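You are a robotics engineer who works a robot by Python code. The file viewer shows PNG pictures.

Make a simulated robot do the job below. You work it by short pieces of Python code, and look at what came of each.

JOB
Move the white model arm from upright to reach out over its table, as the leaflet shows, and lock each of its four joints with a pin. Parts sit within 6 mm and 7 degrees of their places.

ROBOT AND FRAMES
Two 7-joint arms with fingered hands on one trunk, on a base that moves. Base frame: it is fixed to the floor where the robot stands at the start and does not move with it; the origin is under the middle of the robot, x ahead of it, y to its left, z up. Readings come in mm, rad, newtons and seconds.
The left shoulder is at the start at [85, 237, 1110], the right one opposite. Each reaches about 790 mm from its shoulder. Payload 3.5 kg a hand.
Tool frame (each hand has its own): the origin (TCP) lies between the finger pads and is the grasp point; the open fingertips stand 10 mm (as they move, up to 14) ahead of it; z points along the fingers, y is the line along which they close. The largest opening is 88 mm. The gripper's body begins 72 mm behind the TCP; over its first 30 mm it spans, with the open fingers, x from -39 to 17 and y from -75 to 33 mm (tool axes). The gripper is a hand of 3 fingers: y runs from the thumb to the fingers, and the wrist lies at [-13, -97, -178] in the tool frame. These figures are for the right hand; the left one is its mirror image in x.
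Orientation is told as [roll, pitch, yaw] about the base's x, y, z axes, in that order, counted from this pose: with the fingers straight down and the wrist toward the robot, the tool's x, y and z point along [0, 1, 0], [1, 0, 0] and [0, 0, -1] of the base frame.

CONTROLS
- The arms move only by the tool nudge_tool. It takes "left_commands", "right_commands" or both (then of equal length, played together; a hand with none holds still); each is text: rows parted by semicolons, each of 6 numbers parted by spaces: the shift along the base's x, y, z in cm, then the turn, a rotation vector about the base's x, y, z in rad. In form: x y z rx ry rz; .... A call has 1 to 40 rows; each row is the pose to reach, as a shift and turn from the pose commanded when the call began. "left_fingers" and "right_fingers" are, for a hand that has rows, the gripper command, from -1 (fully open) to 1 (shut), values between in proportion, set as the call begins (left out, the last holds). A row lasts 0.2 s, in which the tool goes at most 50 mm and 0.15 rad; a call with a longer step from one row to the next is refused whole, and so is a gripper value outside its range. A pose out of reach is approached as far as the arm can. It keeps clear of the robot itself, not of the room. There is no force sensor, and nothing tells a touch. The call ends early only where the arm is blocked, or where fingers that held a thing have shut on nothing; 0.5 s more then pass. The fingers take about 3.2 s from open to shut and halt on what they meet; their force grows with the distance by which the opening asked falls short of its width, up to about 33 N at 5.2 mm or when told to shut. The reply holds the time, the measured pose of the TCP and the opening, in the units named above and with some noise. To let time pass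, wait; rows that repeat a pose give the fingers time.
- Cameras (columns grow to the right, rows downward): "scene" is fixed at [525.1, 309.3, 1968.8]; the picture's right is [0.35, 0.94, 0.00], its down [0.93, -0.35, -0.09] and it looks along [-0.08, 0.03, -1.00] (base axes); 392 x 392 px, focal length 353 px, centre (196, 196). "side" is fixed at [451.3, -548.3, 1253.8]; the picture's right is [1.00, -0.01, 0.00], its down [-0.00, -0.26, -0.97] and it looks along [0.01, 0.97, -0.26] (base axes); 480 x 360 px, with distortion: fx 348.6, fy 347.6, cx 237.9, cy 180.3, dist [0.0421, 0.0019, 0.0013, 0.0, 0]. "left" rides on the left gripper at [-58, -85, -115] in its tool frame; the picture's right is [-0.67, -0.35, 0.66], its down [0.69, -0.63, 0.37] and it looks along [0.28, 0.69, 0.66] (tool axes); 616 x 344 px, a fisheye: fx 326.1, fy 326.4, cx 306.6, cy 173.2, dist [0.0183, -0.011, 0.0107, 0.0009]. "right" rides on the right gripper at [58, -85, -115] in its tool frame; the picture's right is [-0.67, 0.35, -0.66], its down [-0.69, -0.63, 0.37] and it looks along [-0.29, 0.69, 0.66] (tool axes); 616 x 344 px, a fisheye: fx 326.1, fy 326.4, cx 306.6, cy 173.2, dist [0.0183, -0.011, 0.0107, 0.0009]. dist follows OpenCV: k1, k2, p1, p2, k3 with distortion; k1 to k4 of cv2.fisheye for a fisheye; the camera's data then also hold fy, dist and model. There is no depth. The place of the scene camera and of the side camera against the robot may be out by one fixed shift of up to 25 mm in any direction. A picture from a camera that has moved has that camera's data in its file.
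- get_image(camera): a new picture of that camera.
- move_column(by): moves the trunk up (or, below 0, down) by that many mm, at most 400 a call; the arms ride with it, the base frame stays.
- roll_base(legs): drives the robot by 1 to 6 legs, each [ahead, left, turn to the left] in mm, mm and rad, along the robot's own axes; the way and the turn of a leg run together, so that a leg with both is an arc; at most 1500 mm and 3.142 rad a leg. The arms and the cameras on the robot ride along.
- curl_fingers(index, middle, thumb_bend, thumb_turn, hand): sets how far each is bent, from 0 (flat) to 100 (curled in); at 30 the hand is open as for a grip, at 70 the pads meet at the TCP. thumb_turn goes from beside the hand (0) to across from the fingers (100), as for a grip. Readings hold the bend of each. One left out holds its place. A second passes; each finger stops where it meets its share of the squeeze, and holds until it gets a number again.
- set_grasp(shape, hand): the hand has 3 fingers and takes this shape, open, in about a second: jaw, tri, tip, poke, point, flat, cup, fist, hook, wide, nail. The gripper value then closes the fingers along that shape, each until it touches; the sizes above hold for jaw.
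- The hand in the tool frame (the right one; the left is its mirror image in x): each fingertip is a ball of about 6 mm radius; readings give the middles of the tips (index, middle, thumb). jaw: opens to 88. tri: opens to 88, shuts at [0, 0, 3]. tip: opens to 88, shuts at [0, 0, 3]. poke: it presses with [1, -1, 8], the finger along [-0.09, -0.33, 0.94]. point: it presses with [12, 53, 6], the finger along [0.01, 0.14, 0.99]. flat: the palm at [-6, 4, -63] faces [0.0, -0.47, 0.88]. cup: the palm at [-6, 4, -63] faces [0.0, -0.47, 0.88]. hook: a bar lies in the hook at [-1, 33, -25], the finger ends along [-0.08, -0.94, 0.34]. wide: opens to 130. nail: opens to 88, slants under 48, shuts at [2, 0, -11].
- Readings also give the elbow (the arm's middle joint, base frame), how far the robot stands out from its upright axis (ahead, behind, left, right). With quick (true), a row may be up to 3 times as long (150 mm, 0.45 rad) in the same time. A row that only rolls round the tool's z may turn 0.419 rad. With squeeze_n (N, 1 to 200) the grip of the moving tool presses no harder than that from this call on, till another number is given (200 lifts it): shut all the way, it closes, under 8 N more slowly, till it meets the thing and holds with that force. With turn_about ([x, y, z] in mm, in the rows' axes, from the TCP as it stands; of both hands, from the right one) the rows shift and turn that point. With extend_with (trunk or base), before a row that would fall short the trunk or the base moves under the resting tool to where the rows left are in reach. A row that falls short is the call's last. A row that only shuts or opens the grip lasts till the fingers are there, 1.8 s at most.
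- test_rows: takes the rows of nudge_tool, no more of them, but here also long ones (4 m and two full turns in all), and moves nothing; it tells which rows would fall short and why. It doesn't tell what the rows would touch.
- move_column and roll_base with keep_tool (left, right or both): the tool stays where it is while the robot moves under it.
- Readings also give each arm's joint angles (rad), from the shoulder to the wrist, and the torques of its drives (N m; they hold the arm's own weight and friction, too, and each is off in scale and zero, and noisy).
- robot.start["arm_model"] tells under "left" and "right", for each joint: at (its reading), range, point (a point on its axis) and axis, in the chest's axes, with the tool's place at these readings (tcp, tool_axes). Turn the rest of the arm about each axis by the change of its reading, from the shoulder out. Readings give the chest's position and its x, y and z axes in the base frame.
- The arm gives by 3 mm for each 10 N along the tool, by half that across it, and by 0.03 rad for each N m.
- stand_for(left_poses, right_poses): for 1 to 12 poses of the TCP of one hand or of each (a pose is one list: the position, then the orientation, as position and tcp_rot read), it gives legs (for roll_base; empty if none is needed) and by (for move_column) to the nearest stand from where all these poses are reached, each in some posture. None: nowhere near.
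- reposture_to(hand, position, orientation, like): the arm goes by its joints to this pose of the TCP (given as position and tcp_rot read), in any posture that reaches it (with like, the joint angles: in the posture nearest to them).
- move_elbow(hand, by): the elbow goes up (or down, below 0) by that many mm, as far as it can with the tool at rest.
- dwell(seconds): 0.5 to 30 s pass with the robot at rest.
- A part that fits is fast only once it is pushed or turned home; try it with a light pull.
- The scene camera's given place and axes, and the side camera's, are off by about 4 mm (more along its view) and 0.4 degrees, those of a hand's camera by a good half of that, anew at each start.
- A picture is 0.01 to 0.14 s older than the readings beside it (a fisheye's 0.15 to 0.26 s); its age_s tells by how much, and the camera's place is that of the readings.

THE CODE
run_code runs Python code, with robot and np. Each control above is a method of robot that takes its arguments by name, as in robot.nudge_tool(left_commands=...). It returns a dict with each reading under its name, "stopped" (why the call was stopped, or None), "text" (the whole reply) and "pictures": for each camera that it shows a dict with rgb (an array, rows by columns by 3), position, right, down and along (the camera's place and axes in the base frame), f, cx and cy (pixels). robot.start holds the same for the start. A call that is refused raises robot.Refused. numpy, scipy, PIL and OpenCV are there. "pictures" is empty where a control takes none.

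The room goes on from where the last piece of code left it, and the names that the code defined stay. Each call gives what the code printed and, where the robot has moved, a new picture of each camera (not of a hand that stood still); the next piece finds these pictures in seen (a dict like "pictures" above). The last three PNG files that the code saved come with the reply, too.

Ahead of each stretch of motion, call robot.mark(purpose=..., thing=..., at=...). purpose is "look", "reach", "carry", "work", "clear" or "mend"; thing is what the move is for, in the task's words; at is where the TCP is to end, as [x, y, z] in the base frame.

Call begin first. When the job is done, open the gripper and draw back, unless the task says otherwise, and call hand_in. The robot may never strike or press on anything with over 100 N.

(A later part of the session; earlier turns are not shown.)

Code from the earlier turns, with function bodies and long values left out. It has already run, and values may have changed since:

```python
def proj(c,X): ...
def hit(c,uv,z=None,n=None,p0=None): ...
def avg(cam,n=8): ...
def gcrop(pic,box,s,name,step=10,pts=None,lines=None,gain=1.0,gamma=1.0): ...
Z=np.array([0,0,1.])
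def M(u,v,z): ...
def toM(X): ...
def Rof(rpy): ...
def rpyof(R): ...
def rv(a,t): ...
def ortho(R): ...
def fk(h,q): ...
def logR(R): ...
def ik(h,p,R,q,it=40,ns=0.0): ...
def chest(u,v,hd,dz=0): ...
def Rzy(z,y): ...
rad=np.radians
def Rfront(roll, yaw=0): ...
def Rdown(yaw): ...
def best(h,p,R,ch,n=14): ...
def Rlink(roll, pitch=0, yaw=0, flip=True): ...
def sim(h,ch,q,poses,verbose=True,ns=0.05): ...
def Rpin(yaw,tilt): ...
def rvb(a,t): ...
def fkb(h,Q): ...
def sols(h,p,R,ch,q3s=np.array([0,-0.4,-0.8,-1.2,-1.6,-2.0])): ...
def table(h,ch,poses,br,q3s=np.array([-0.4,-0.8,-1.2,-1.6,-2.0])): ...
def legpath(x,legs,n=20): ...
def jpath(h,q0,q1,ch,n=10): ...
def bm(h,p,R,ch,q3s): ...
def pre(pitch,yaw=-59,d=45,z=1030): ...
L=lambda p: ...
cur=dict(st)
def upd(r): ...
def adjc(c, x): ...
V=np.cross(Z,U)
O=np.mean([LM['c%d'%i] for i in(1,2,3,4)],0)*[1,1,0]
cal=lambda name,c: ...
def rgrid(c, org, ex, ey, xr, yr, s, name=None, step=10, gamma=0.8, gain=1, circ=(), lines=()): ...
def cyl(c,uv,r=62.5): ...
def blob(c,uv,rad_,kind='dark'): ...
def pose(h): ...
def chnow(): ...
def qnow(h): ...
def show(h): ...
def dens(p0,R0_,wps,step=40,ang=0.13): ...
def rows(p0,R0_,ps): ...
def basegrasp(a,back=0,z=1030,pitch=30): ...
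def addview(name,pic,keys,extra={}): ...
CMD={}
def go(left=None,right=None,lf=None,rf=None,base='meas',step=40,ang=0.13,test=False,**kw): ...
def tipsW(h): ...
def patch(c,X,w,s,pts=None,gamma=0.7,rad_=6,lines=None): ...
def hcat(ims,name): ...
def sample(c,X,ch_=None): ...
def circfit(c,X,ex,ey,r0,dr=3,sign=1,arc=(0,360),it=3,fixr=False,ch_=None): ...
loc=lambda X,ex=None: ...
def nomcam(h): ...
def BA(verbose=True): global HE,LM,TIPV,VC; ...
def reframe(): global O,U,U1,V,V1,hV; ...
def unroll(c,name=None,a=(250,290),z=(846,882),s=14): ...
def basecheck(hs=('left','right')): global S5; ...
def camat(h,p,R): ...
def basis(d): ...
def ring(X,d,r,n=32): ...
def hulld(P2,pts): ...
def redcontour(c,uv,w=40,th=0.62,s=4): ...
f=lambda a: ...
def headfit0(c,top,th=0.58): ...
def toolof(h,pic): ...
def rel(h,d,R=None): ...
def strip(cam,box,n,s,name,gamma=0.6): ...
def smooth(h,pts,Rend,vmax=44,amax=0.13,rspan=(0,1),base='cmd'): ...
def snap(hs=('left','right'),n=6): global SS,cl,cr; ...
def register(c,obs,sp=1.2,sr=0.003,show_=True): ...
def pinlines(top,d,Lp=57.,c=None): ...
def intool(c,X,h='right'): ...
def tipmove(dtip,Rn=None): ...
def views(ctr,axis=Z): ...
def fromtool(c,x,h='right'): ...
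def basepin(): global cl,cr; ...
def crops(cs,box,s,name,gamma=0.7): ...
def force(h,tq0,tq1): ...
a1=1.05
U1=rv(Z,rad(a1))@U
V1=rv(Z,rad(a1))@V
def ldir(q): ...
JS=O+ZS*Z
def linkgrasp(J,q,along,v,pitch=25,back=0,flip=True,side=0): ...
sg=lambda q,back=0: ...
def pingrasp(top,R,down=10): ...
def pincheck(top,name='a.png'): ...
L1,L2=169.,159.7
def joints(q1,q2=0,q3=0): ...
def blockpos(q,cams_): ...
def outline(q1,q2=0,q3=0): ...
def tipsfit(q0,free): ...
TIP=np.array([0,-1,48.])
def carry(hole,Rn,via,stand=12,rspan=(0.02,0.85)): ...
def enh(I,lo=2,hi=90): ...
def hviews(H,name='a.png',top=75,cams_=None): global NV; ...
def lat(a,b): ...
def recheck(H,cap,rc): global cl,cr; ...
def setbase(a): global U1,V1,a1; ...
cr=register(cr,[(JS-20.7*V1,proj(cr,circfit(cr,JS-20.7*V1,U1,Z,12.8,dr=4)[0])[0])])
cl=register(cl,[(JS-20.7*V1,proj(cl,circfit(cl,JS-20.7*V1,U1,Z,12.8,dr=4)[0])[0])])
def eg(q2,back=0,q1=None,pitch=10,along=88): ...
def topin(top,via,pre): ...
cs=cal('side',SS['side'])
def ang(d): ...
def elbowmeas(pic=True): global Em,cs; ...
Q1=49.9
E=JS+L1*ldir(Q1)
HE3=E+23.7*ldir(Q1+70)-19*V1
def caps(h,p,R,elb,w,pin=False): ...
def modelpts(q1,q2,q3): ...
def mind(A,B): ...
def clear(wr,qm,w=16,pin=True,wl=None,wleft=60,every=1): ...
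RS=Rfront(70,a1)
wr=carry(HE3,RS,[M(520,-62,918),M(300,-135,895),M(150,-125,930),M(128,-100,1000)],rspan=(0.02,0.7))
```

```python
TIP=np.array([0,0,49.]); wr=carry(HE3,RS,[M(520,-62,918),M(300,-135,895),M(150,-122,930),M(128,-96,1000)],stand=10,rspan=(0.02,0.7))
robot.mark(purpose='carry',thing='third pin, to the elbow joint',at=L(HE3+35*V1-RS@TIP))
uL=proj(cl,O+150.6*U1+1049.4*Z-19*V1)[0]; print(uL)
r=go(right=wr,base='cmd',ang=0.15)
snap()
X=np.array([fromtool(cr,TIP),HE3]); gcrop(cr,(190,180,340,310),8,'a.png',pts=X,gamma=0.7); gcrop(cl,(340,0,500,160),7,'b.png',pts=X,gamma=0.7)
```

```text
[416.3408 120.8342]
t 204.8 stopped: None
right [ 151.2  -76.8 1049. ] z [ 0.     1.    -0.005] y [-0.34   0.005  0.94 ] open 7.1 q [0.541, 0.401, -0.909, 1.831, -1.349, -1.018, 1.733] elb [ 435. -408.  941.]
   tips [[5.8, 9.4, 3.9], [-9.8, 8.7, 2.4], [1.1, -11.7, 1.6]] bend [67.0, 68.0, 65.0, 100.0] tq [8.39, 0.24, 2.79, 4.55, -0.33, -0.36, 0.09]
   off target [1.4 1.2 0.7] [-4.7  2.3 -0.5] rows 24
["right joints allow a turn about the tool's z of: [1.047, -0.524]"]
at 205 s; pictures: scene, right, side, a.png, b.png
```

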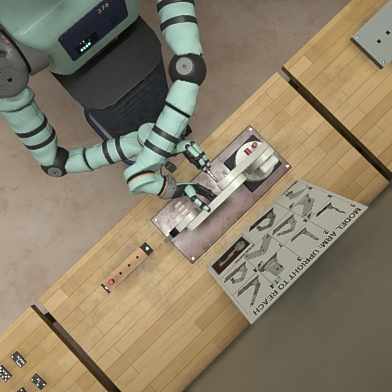

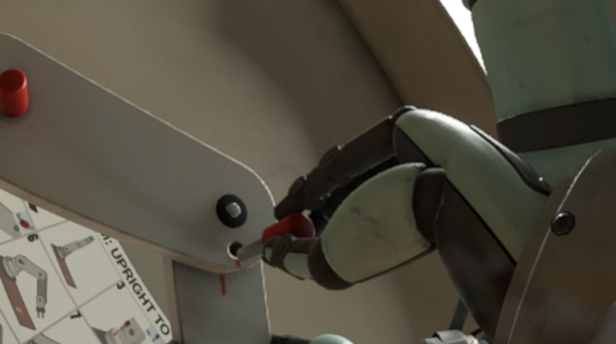

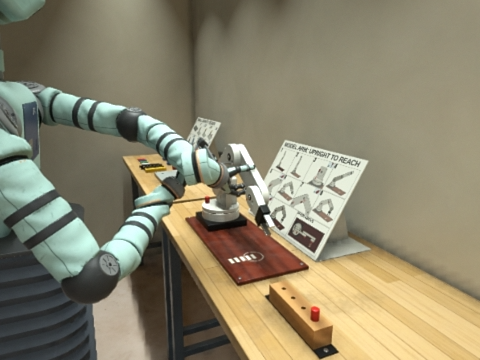

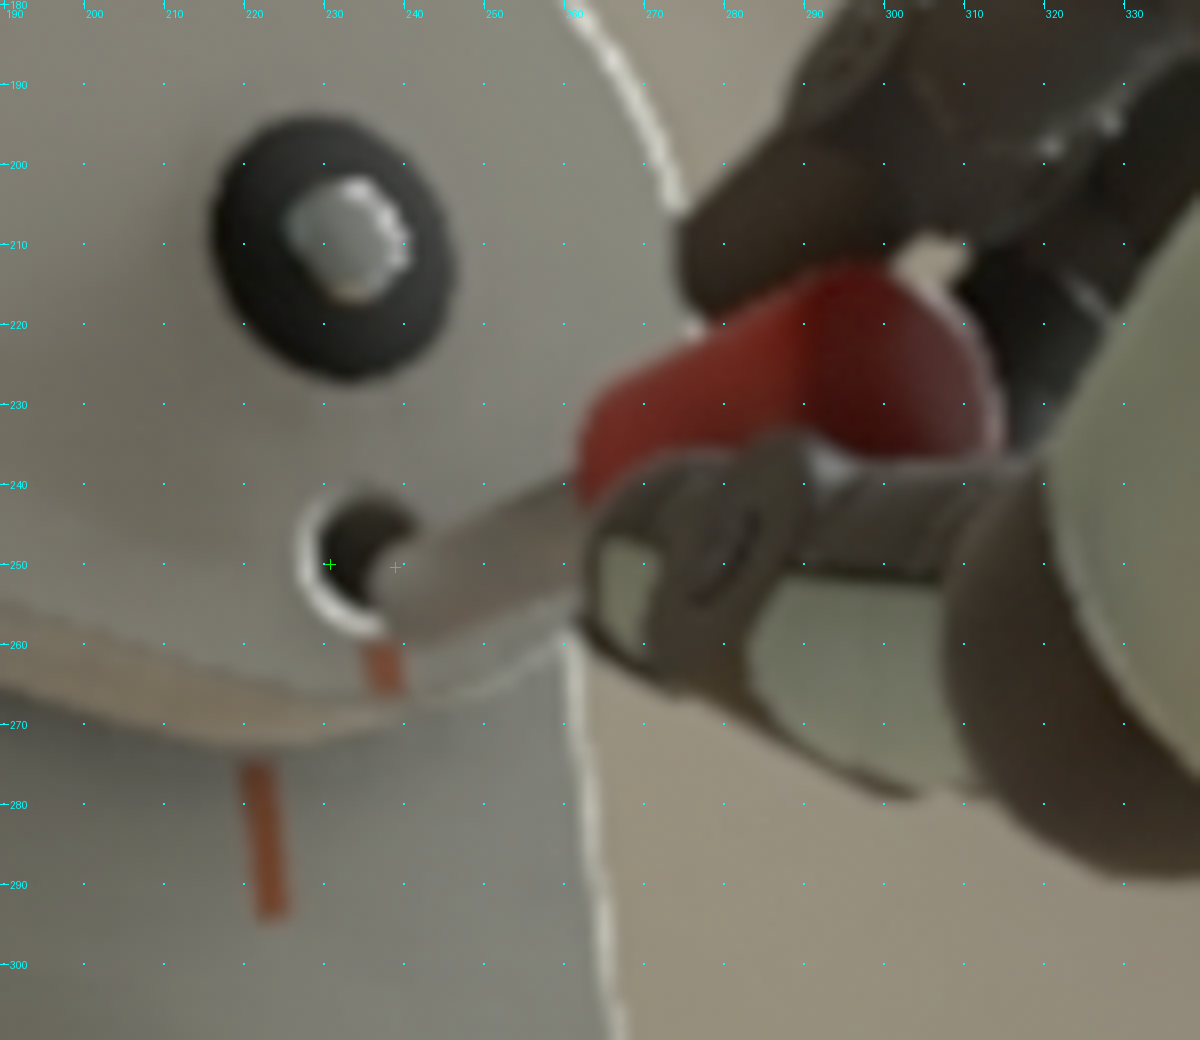

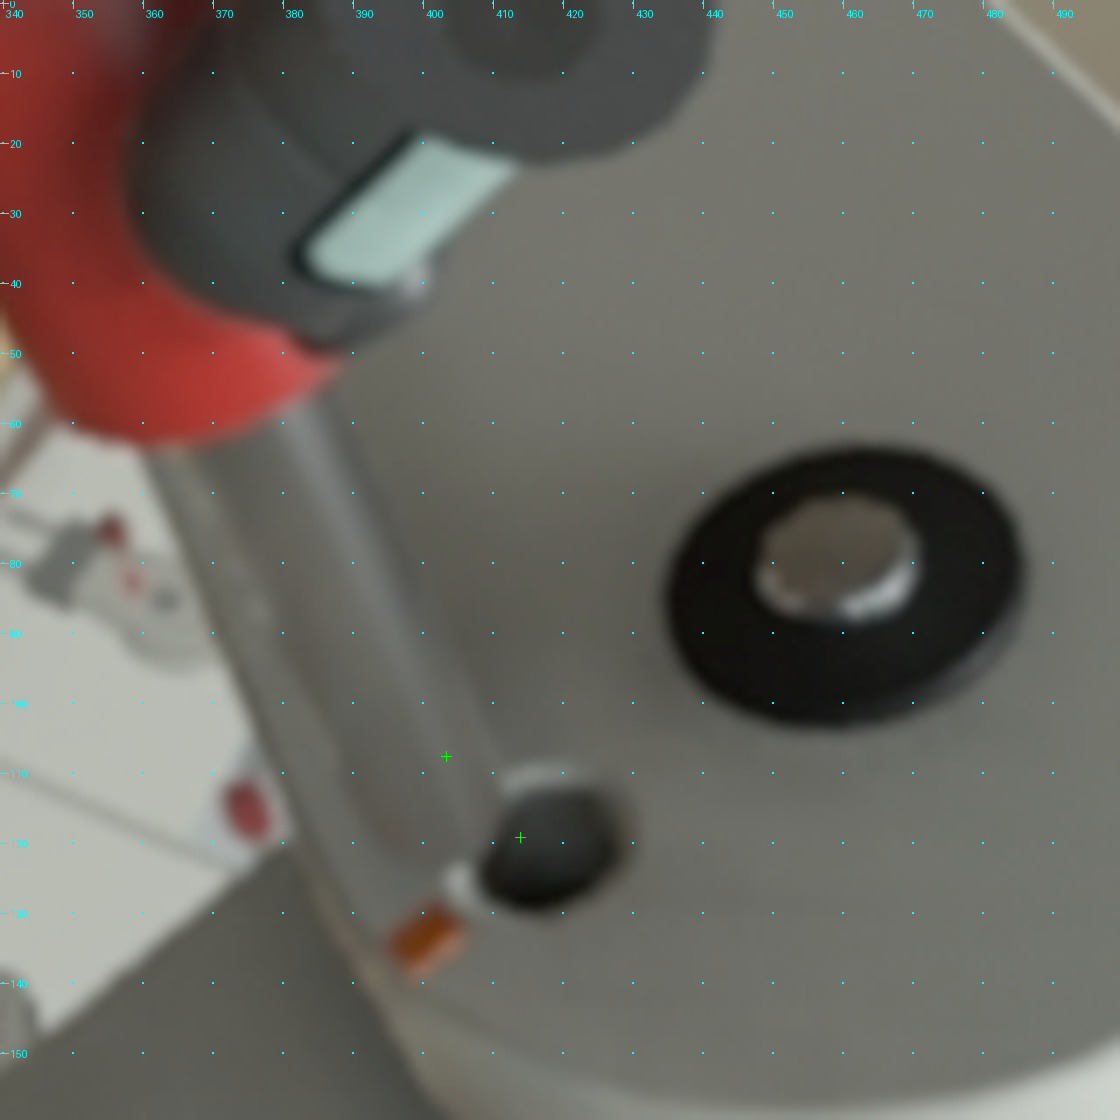

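```python
import inspect
snap(n=5)
E=JS+L1*ldir(Q1)
capE=E-20.3*V1
X0=hit(cr,(231,210.7),n=V1,p0=capE)
Xc,r,res=circfit(cr,X0,U1,Z,11,dr=3); print(toM(Xc),r,res,proj(cr,Xc), toM(capE))
cr=register(cr,[(HE3,(235.3,249.6)),(capE,proj(cr,Xc)[0])])
cl=register(cl,[(HE3,(416.6,119.5))]); clk=cl
hviews(HE3)
gcrop(cr,(190,180,330,310),8,'b.png',gamma=0.7,pts=[HE3,capE])
gcrop(cl,(330,60,470,190),8,'c.png',gamma=0.7,pts=[HE3,capE])
print(toM(cl['position']),toM(cr['position']),toM(pose('right')[0]))
```

```text
[ 129.6  -20.3 1063.1] 11.020256119590478 0.09957357369045106 [[231.368  210.5416]] [ 129.3  -20.3 1060.2]
reg [-0.6  2.3 -0.9] [-1.2 -2.   1.6] [[-0.5, -0.4], [0.4, 0.4]]
reg [ 0.3 -0.3 -0.9] [ 0.1 -0.8 -0.2] [[-0.0, -0.0]]
right of picture [-0.6572  0.      0.7538] angle to axis 41.0
right of picture [ 0.9739 -0.     -0.2269] angle to axis 31.0
[ 215.1 -117.3 1105.3] [ 126.4 -190.4  947.8] [ 151.2  -76.8 1049. ]
at 205 s; pictures: a.png, b.png, c.png
```

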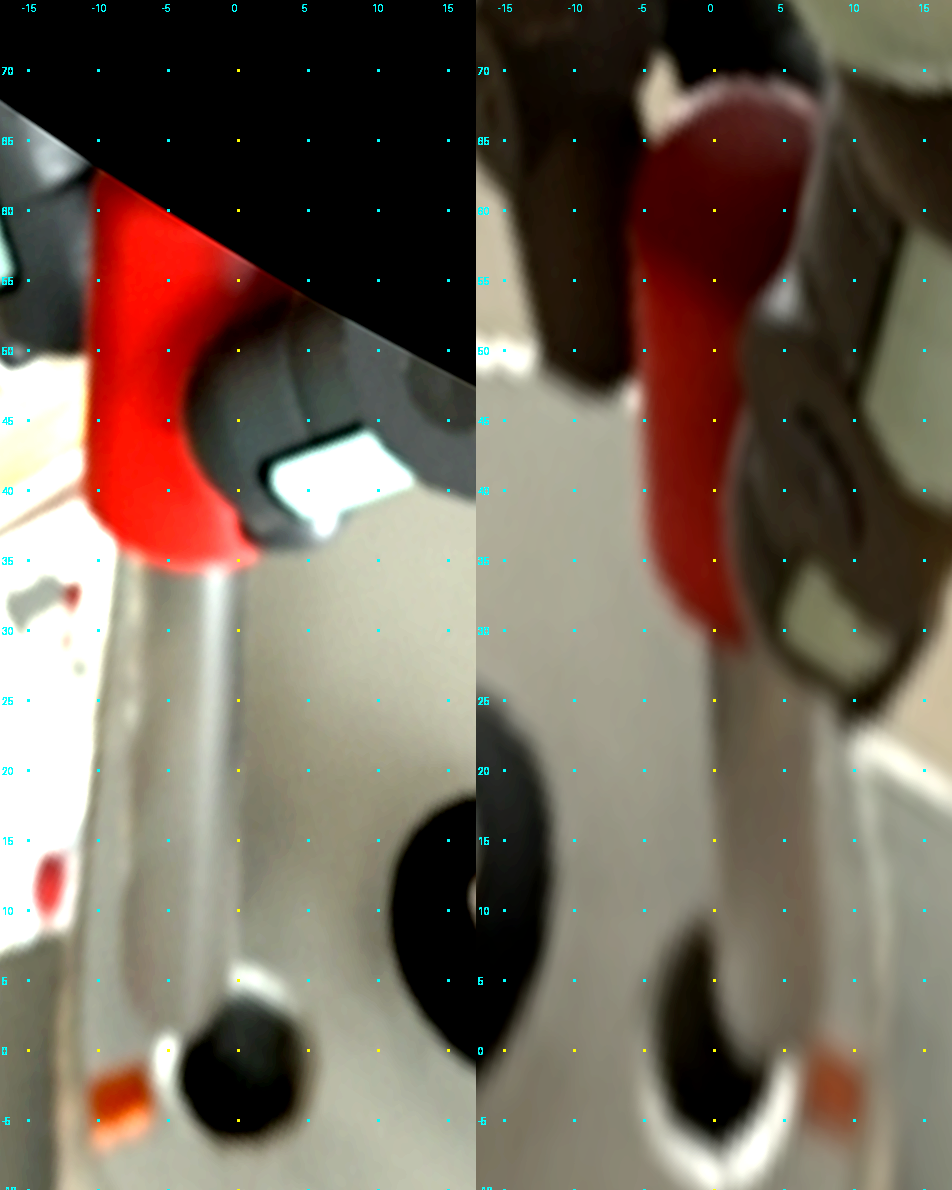

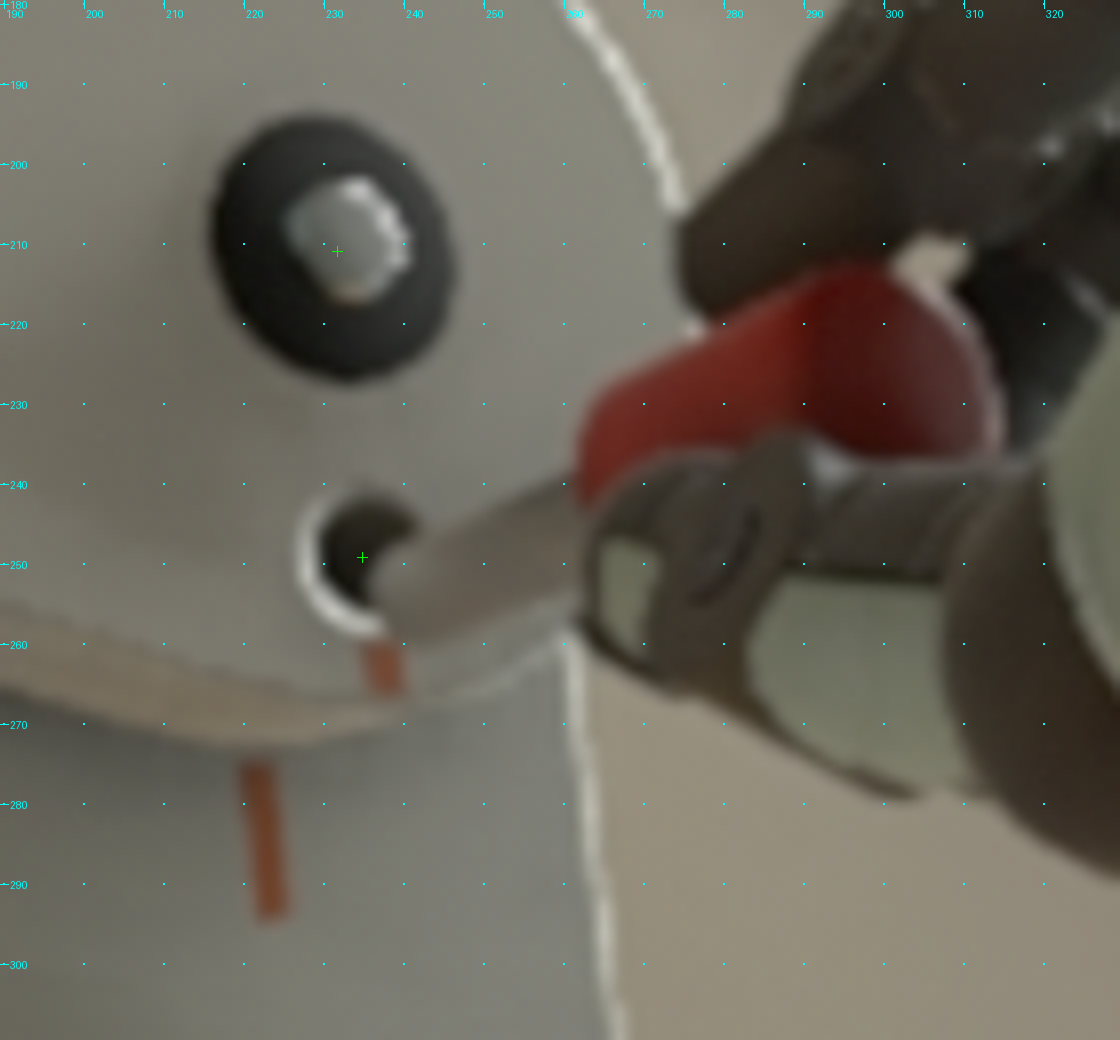

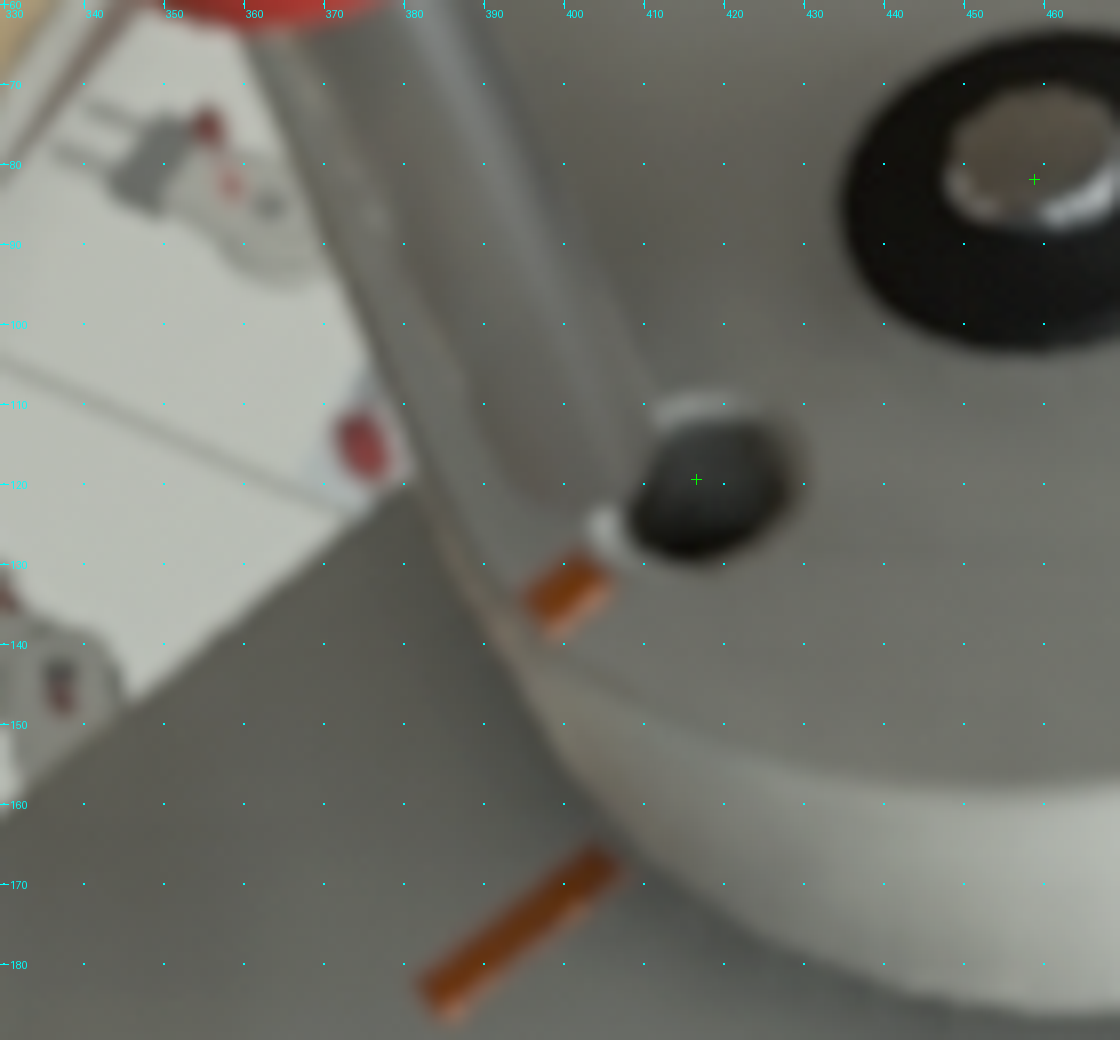

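```python
d=-lat(-4.0,4.1)+3*V1; print(toM(O+d))
w=[rel('right',d*0.6),rel('right',d)]
robot.mark(purpose='carry',thing='pin for the elbow joint',at=L(w[-1][0]))
go(right=w,base='cmd')
recheck(HE3,capE,11)
```

```text
[-3.7  3.   2.1]
t 205.8 stopped: None
right [ 147.5  -73.5 1051.2] z [ 0.001  1.    -0.004] y [-0.34   0.004  0.94 ] open 7.1 q [0.552, 0.391, -0.908, 1.822, -1.344, -1.016, 1.724] elb [ 436. -404.  938.]
   tips [[5.8, 9.4, 3.9], [-9.8, 8.7, 2.4], [1.1, -11.7, 1.6]] bend [67.0, 68.0, 65.0, 100.0] tq [7.82, 0.85, 2.75, 5.0, -0.31, -0.29, 0.09]
   off target [1.4 1.5 0.8] [-4.   2.3 -1.4] rows 2
["right joints allow a turn about the tool's z of: [1.047, -0.524]"]
reg [ 0.1  0.3 -0.4] [-0.5 -0.5 -0. ] [[-0.0, 0.0]]
right of picture [-0.6572  0.      0.7538] angle to axis 41.0
right of picture [ 0.9655 -0.     -0.2603] angle to axis 31.0
at 206 s; pictures: scene, right, side, a.png
```

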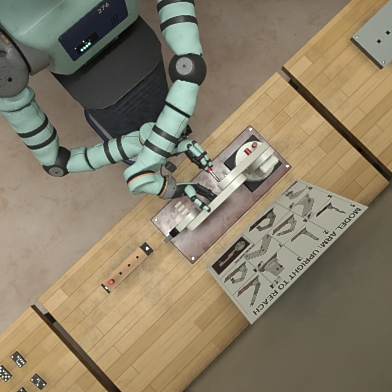

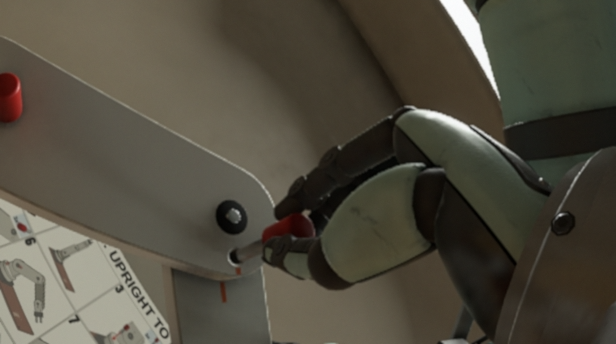

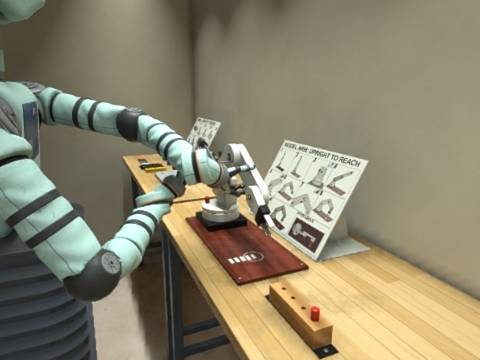

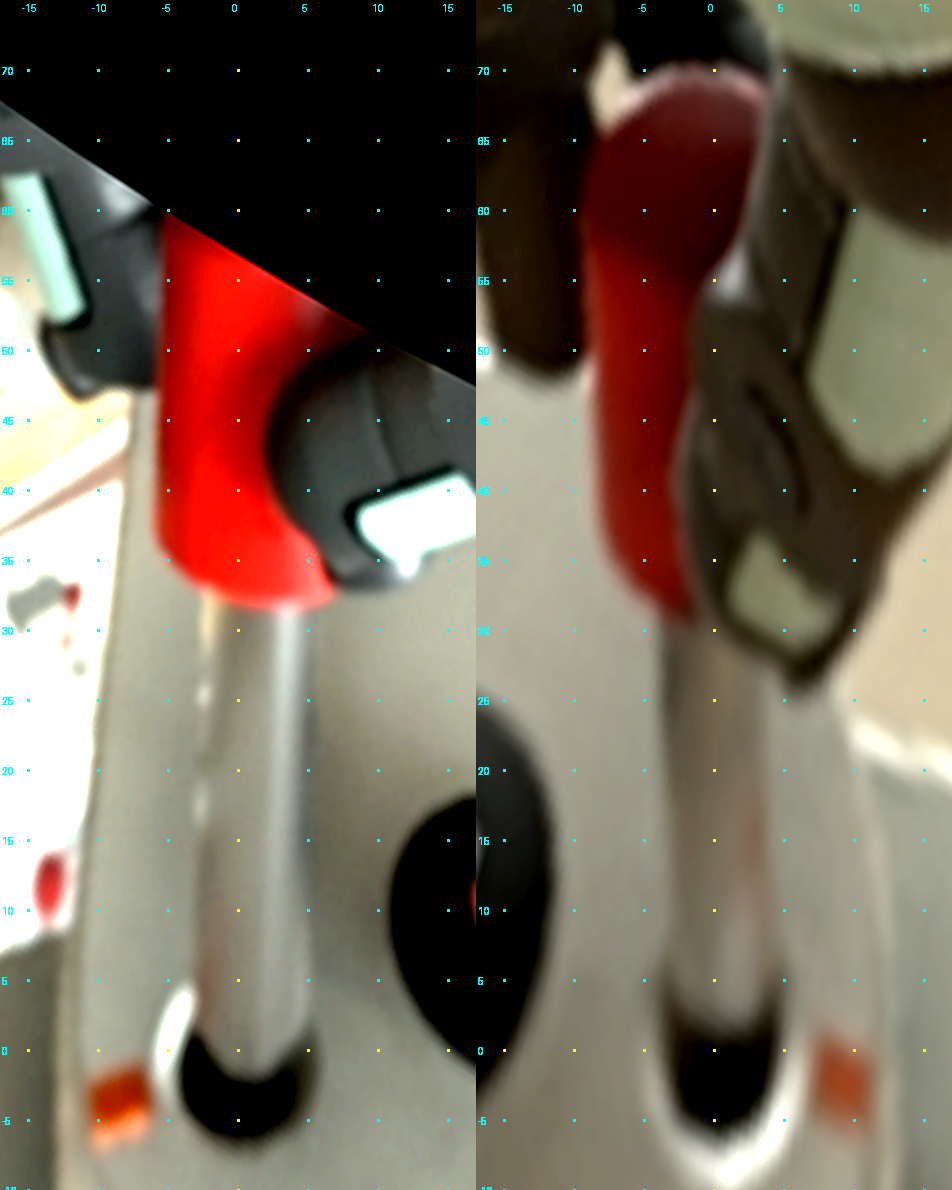

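```python
tq0=np.array(cur['right_torques']) if 'right_torques' in cur else None
print([k for k in cur.keys()])
w=[rel('right',-1.4*Z-0.2*U1+1.5*V1),rel('right',-1.6*Z-0.2*U1+6*V1),rel('right',-1.8*Z+13*V1),rel('right',-1.9*Z+20*V1),rel('right',-1.9*Z+25*V1),rel('right',-1.9*Z+28*V1)]
robot.mark(purpose='carry',thing='pin for the elbow joint',at=L(w[-1][0]))
go(right=w,base='cmd')
recheck(HE3,capE,11)
```

```text
['stopped', 'text', 't', 'left_position', 'left_tcp_rot', 'left_opening', 'left_shape', 'left_bend', 'left_fingertips', 'left_joint angles', 'left_joint torques', 'left_elbow', 'right_position', 'right_tcp_rot', 'right_opening', 'right_shape', 'right_bend', 'right_fingertips', 'right_joint angles', 'right_joint torques', 'right_elbow', 'trunk travel left (down, up)', 'robot x, y, heading', 'stands out', 'chest position', 'chest axes', 'pictures', 'arm_model', "left joints allow a turn about the tool's z of", "right joints allow a turn about the tool's z of"]
t 207.5 stopped: None
right [ 147.4  -46.8 1048.5] z [-0.001  1.    -0.004] y [-0.338  0.004  0.941] open 6.7 q [0.606, 0.375, -0.885, 1.723, -1.361, -0.995, 1.792] elb [ 431. -388.  948.]
   tips [[3.9, 8.4, 3.6], [-9.8, 8.7, 2.4], [-0.6, -12.0, 2.8]] bend [66.0, 68.0, 65.0, 100.0] tq [9.1, 1.11, 3.3, 4.72, -0.16, -0.3, 0.03]
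   off target [1.3 0.2 0. ] [-4.   4.3  0.6] rows 6
["right joints allow a turn about the tool's z of: [1.047, -0.698]"]
reg [-0.6  0.5 -0.6] [ 0.1 -1.   0.1] [[-0.0, -0.0]]
right of picture [-0.6572  0.      0.7538] angle to axis 41.0
right of picture [ 0.9663  0.     -0.2573] angle to axis 36.0
at 207 s; pictures: scene, right, side, a.png
```

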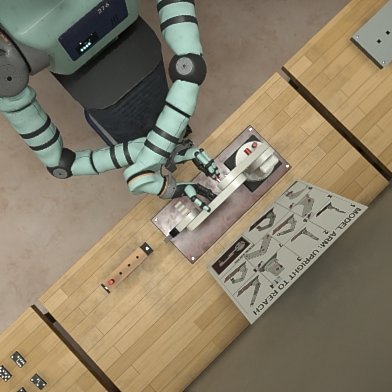

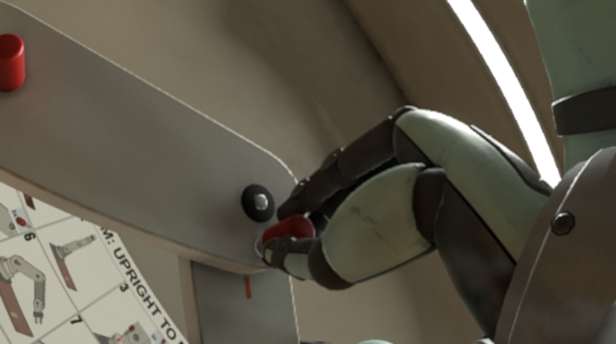

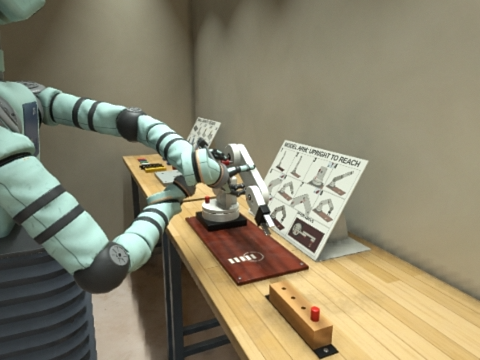

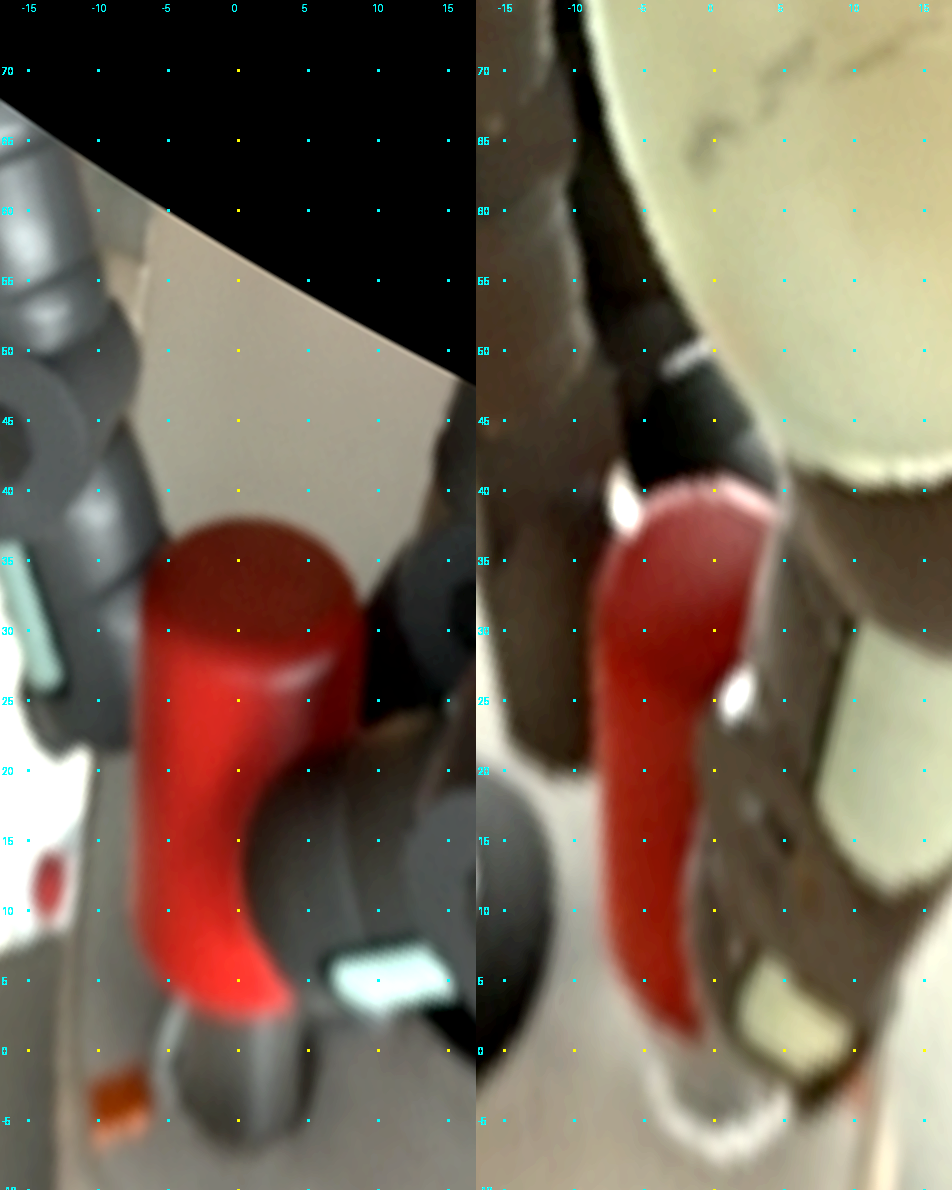

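```python
tq0=np.array(cur['right_joint torques'])
w=[rel('right',d*V1-0.3*Z) for d in(4,8,11,12.5)]
robot.mark(purpose='work',thing='pin for the elbow joint',at=L(w[-1][0]))
go(right=w,base='cmd')
print('force',force('right',tq0,cur['right_joint torques']))
recheck(HE3,capE,11)
```

```text
t 208.5 stopped: None
right [ 148.2  -35.6 1049.3] z [ 0.     1.    -0.003] y [-0.338  0.003  0.941] open 6.4 q [0.628, 0.367, -0.878, 1.679, -1.37, -0.988, 1.819] elb [ 423. -382.  951.]
   tips [[3.9, 8.4, 3.6], [-9.8, 8.7, 2.4], [-1.2, -11.6, 2.9]] bend [67.0, 68.0, 66.0, 100.0] tq [9.96, 0.4, 3.69, 3.89, -0.03, -0.12, 0.02]
   off target [ 2.1 -1.1  1.1] [-3.   4.3 -0.2] rows 4
["right joints allow a turn about the tool's z of: [1.047, -0.698]"]
force [-1.4  3.9  0.5]
reg [ 0.4  0.2 -0.3] [-0.5 -0.1 -0.1] [[-0.0, 0.0]]
right of picture [-0.6572  0.      0.7538] angle to axis 41.0
right of picture [ 0.9672  0.     -0.254 ] angle to axis 38.0
at 209 s; pictures: scene, right, side, a.png
```

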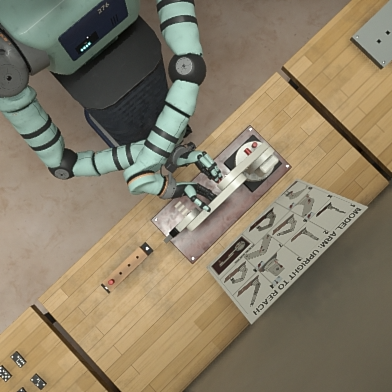

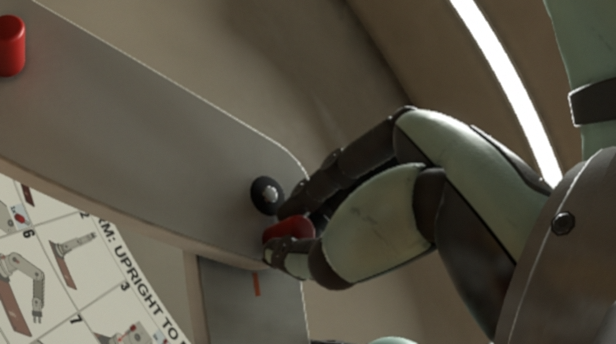

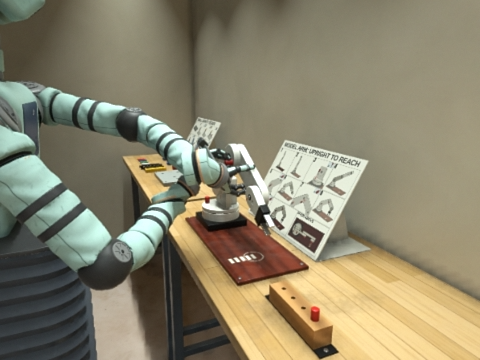

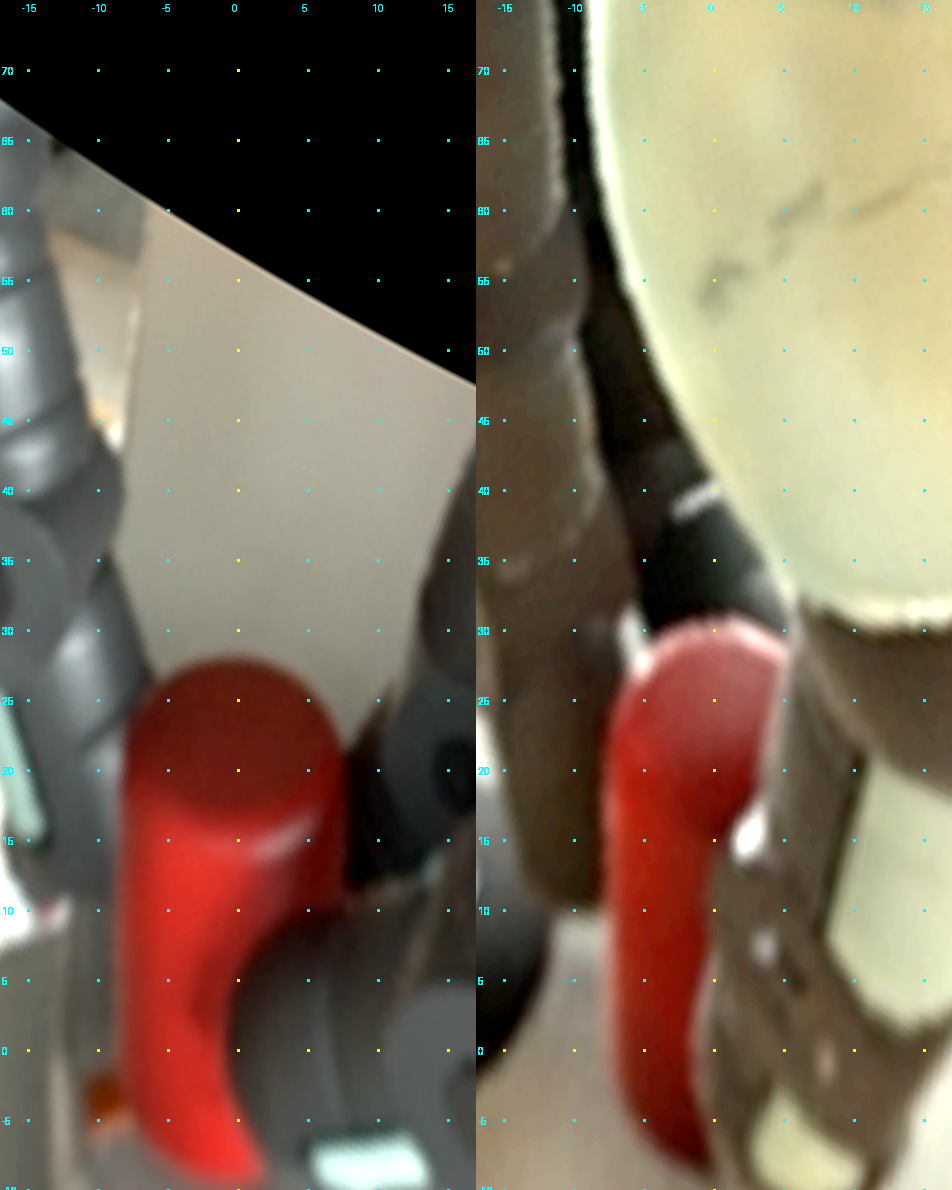

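```python
cs=cal('side',avg('side',6)); cc=cal('scene',avg('scene',6))
ol=outline(Q1,70,0); E,Wr,B=joints(Q1,70,0); print(toM(Wr),toM(B))
gcrop(cl,(0,0,616,344),2,'a.png',step=50,gamma=0.7,lines=ol,pts=[Wr-20.3*V1])
gcrop(cs,(180,130,320,280),8,'b.png',gamma=0.8,lines=ol,pts=[Wr-20.3*V1])
gcrop(cc,(110,110,300,270),6,'c.png',gamma=0.8,lines=ol,pts=[Wr-20.3*V1])
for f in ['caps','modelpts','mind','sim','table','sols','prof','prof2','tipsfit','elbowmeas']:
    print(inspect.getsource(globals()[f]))
show('left')
```

```text
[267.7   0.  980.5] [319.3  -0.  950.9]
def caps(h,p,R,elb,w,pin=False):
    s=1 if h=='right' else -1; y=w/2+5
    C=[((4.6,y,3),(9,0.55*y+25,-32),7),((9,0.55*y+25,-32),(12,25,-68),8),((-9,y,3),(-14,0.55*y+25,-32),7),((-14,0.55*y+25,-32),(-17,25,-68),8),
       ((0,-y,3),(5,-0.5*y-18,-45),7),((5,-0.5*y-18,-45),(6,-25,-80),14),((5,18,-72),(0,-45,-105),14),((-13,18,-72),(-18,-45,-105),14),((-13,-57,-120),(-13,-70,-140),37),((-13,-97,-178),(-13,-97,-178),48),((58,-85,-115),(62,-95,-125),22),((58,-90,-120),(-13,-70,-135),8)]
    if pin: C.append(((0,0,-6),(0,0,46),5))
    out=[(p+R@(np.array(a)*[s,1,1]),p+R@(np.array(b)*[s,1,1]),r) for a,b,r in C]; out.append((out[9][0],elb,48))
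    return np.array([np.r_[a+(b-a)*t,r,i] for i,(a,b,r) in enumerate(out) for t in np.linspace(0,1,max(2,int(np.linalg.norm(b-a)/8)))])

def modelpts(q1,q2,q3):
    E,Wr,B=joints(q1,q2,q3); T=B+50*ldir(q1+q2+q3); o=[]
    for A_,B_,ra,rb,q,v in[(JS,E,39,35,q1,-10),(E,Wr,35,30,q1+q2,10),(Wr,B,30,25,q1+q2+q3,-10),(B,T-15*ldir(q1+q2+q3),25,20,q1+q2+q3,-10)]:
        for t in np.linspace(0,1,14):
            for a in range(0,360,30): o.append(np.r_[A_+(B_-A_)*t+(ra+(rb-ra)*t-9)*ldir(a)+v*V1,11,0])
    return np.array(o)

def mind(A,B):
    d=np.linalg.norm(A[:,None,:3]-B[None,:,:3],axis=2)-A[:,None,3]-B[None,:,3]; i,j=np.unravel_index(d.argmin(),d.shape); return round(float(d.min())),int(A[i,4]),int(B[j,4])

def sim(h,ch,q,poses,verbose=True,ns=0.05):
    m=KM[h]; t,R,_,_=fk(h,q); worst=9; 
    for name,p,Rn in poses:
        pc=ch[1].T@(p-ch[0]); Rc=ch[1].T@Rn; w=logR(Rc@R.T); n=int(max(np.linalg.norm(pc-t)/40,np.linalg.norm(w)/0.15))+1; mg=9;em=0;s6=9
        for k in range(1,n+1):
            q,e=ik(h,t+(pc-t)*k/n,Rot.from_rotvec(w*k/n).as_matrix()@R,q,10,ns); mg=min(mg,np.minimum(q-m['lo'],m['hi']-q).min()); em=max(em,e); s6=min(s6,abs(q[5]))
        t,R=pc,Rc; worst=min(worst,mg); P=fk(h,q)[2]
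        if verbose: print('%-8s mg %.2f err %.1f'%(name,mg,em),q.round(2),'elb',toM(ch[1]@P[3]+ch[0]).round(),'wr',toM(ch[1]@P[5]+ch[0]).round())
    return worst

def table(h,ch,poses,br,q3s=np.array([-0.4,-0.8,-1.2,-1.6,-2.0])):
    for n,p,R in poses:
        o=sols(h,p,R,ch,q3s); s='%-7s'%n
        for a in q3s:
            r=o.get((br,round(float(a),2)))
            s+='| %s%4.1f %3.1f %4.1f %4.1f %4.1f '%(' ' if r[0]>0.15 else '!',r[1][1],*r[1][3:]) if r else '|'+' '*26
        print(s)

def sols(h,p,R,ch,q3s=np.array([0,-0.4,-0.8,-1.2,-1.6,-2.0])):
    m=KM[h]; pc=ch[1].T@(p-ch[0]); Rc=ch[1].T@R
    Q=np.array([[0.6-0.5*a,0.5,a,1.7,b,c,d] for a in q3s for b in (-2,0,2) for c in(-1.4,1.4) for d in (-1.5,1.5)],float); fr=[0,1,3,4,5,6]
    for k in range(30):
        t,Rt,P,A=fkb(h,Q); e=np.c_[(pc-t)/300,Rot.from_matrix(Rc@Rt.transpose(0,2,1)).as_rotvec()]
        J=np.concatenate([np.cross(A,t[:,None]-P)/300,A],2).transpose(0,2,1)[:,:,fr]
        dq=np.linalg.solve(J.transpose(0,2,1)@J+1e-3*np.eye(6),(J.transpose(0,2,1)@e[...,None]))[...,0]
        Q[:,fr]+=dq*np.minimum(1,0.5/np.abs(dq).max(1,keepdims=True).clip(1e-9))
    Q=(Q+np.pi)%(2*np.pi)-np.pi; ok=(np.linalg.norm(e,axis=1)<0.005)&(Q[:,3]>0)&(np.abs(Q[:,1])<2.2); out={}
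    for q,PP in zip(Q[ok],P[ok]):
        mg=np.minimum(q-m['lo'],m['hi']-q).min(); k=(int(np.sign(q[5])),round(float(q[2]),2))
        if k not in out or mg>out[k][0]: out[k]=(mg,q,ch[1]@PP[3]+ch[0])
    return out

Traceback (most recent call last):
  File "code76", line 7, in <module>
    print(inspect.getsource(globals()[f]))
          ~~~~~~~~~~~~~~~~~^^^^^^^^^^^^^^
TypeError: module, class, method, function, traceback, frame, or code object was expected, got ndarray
at 209 s; pictures: a.png, b.png, c.png
```

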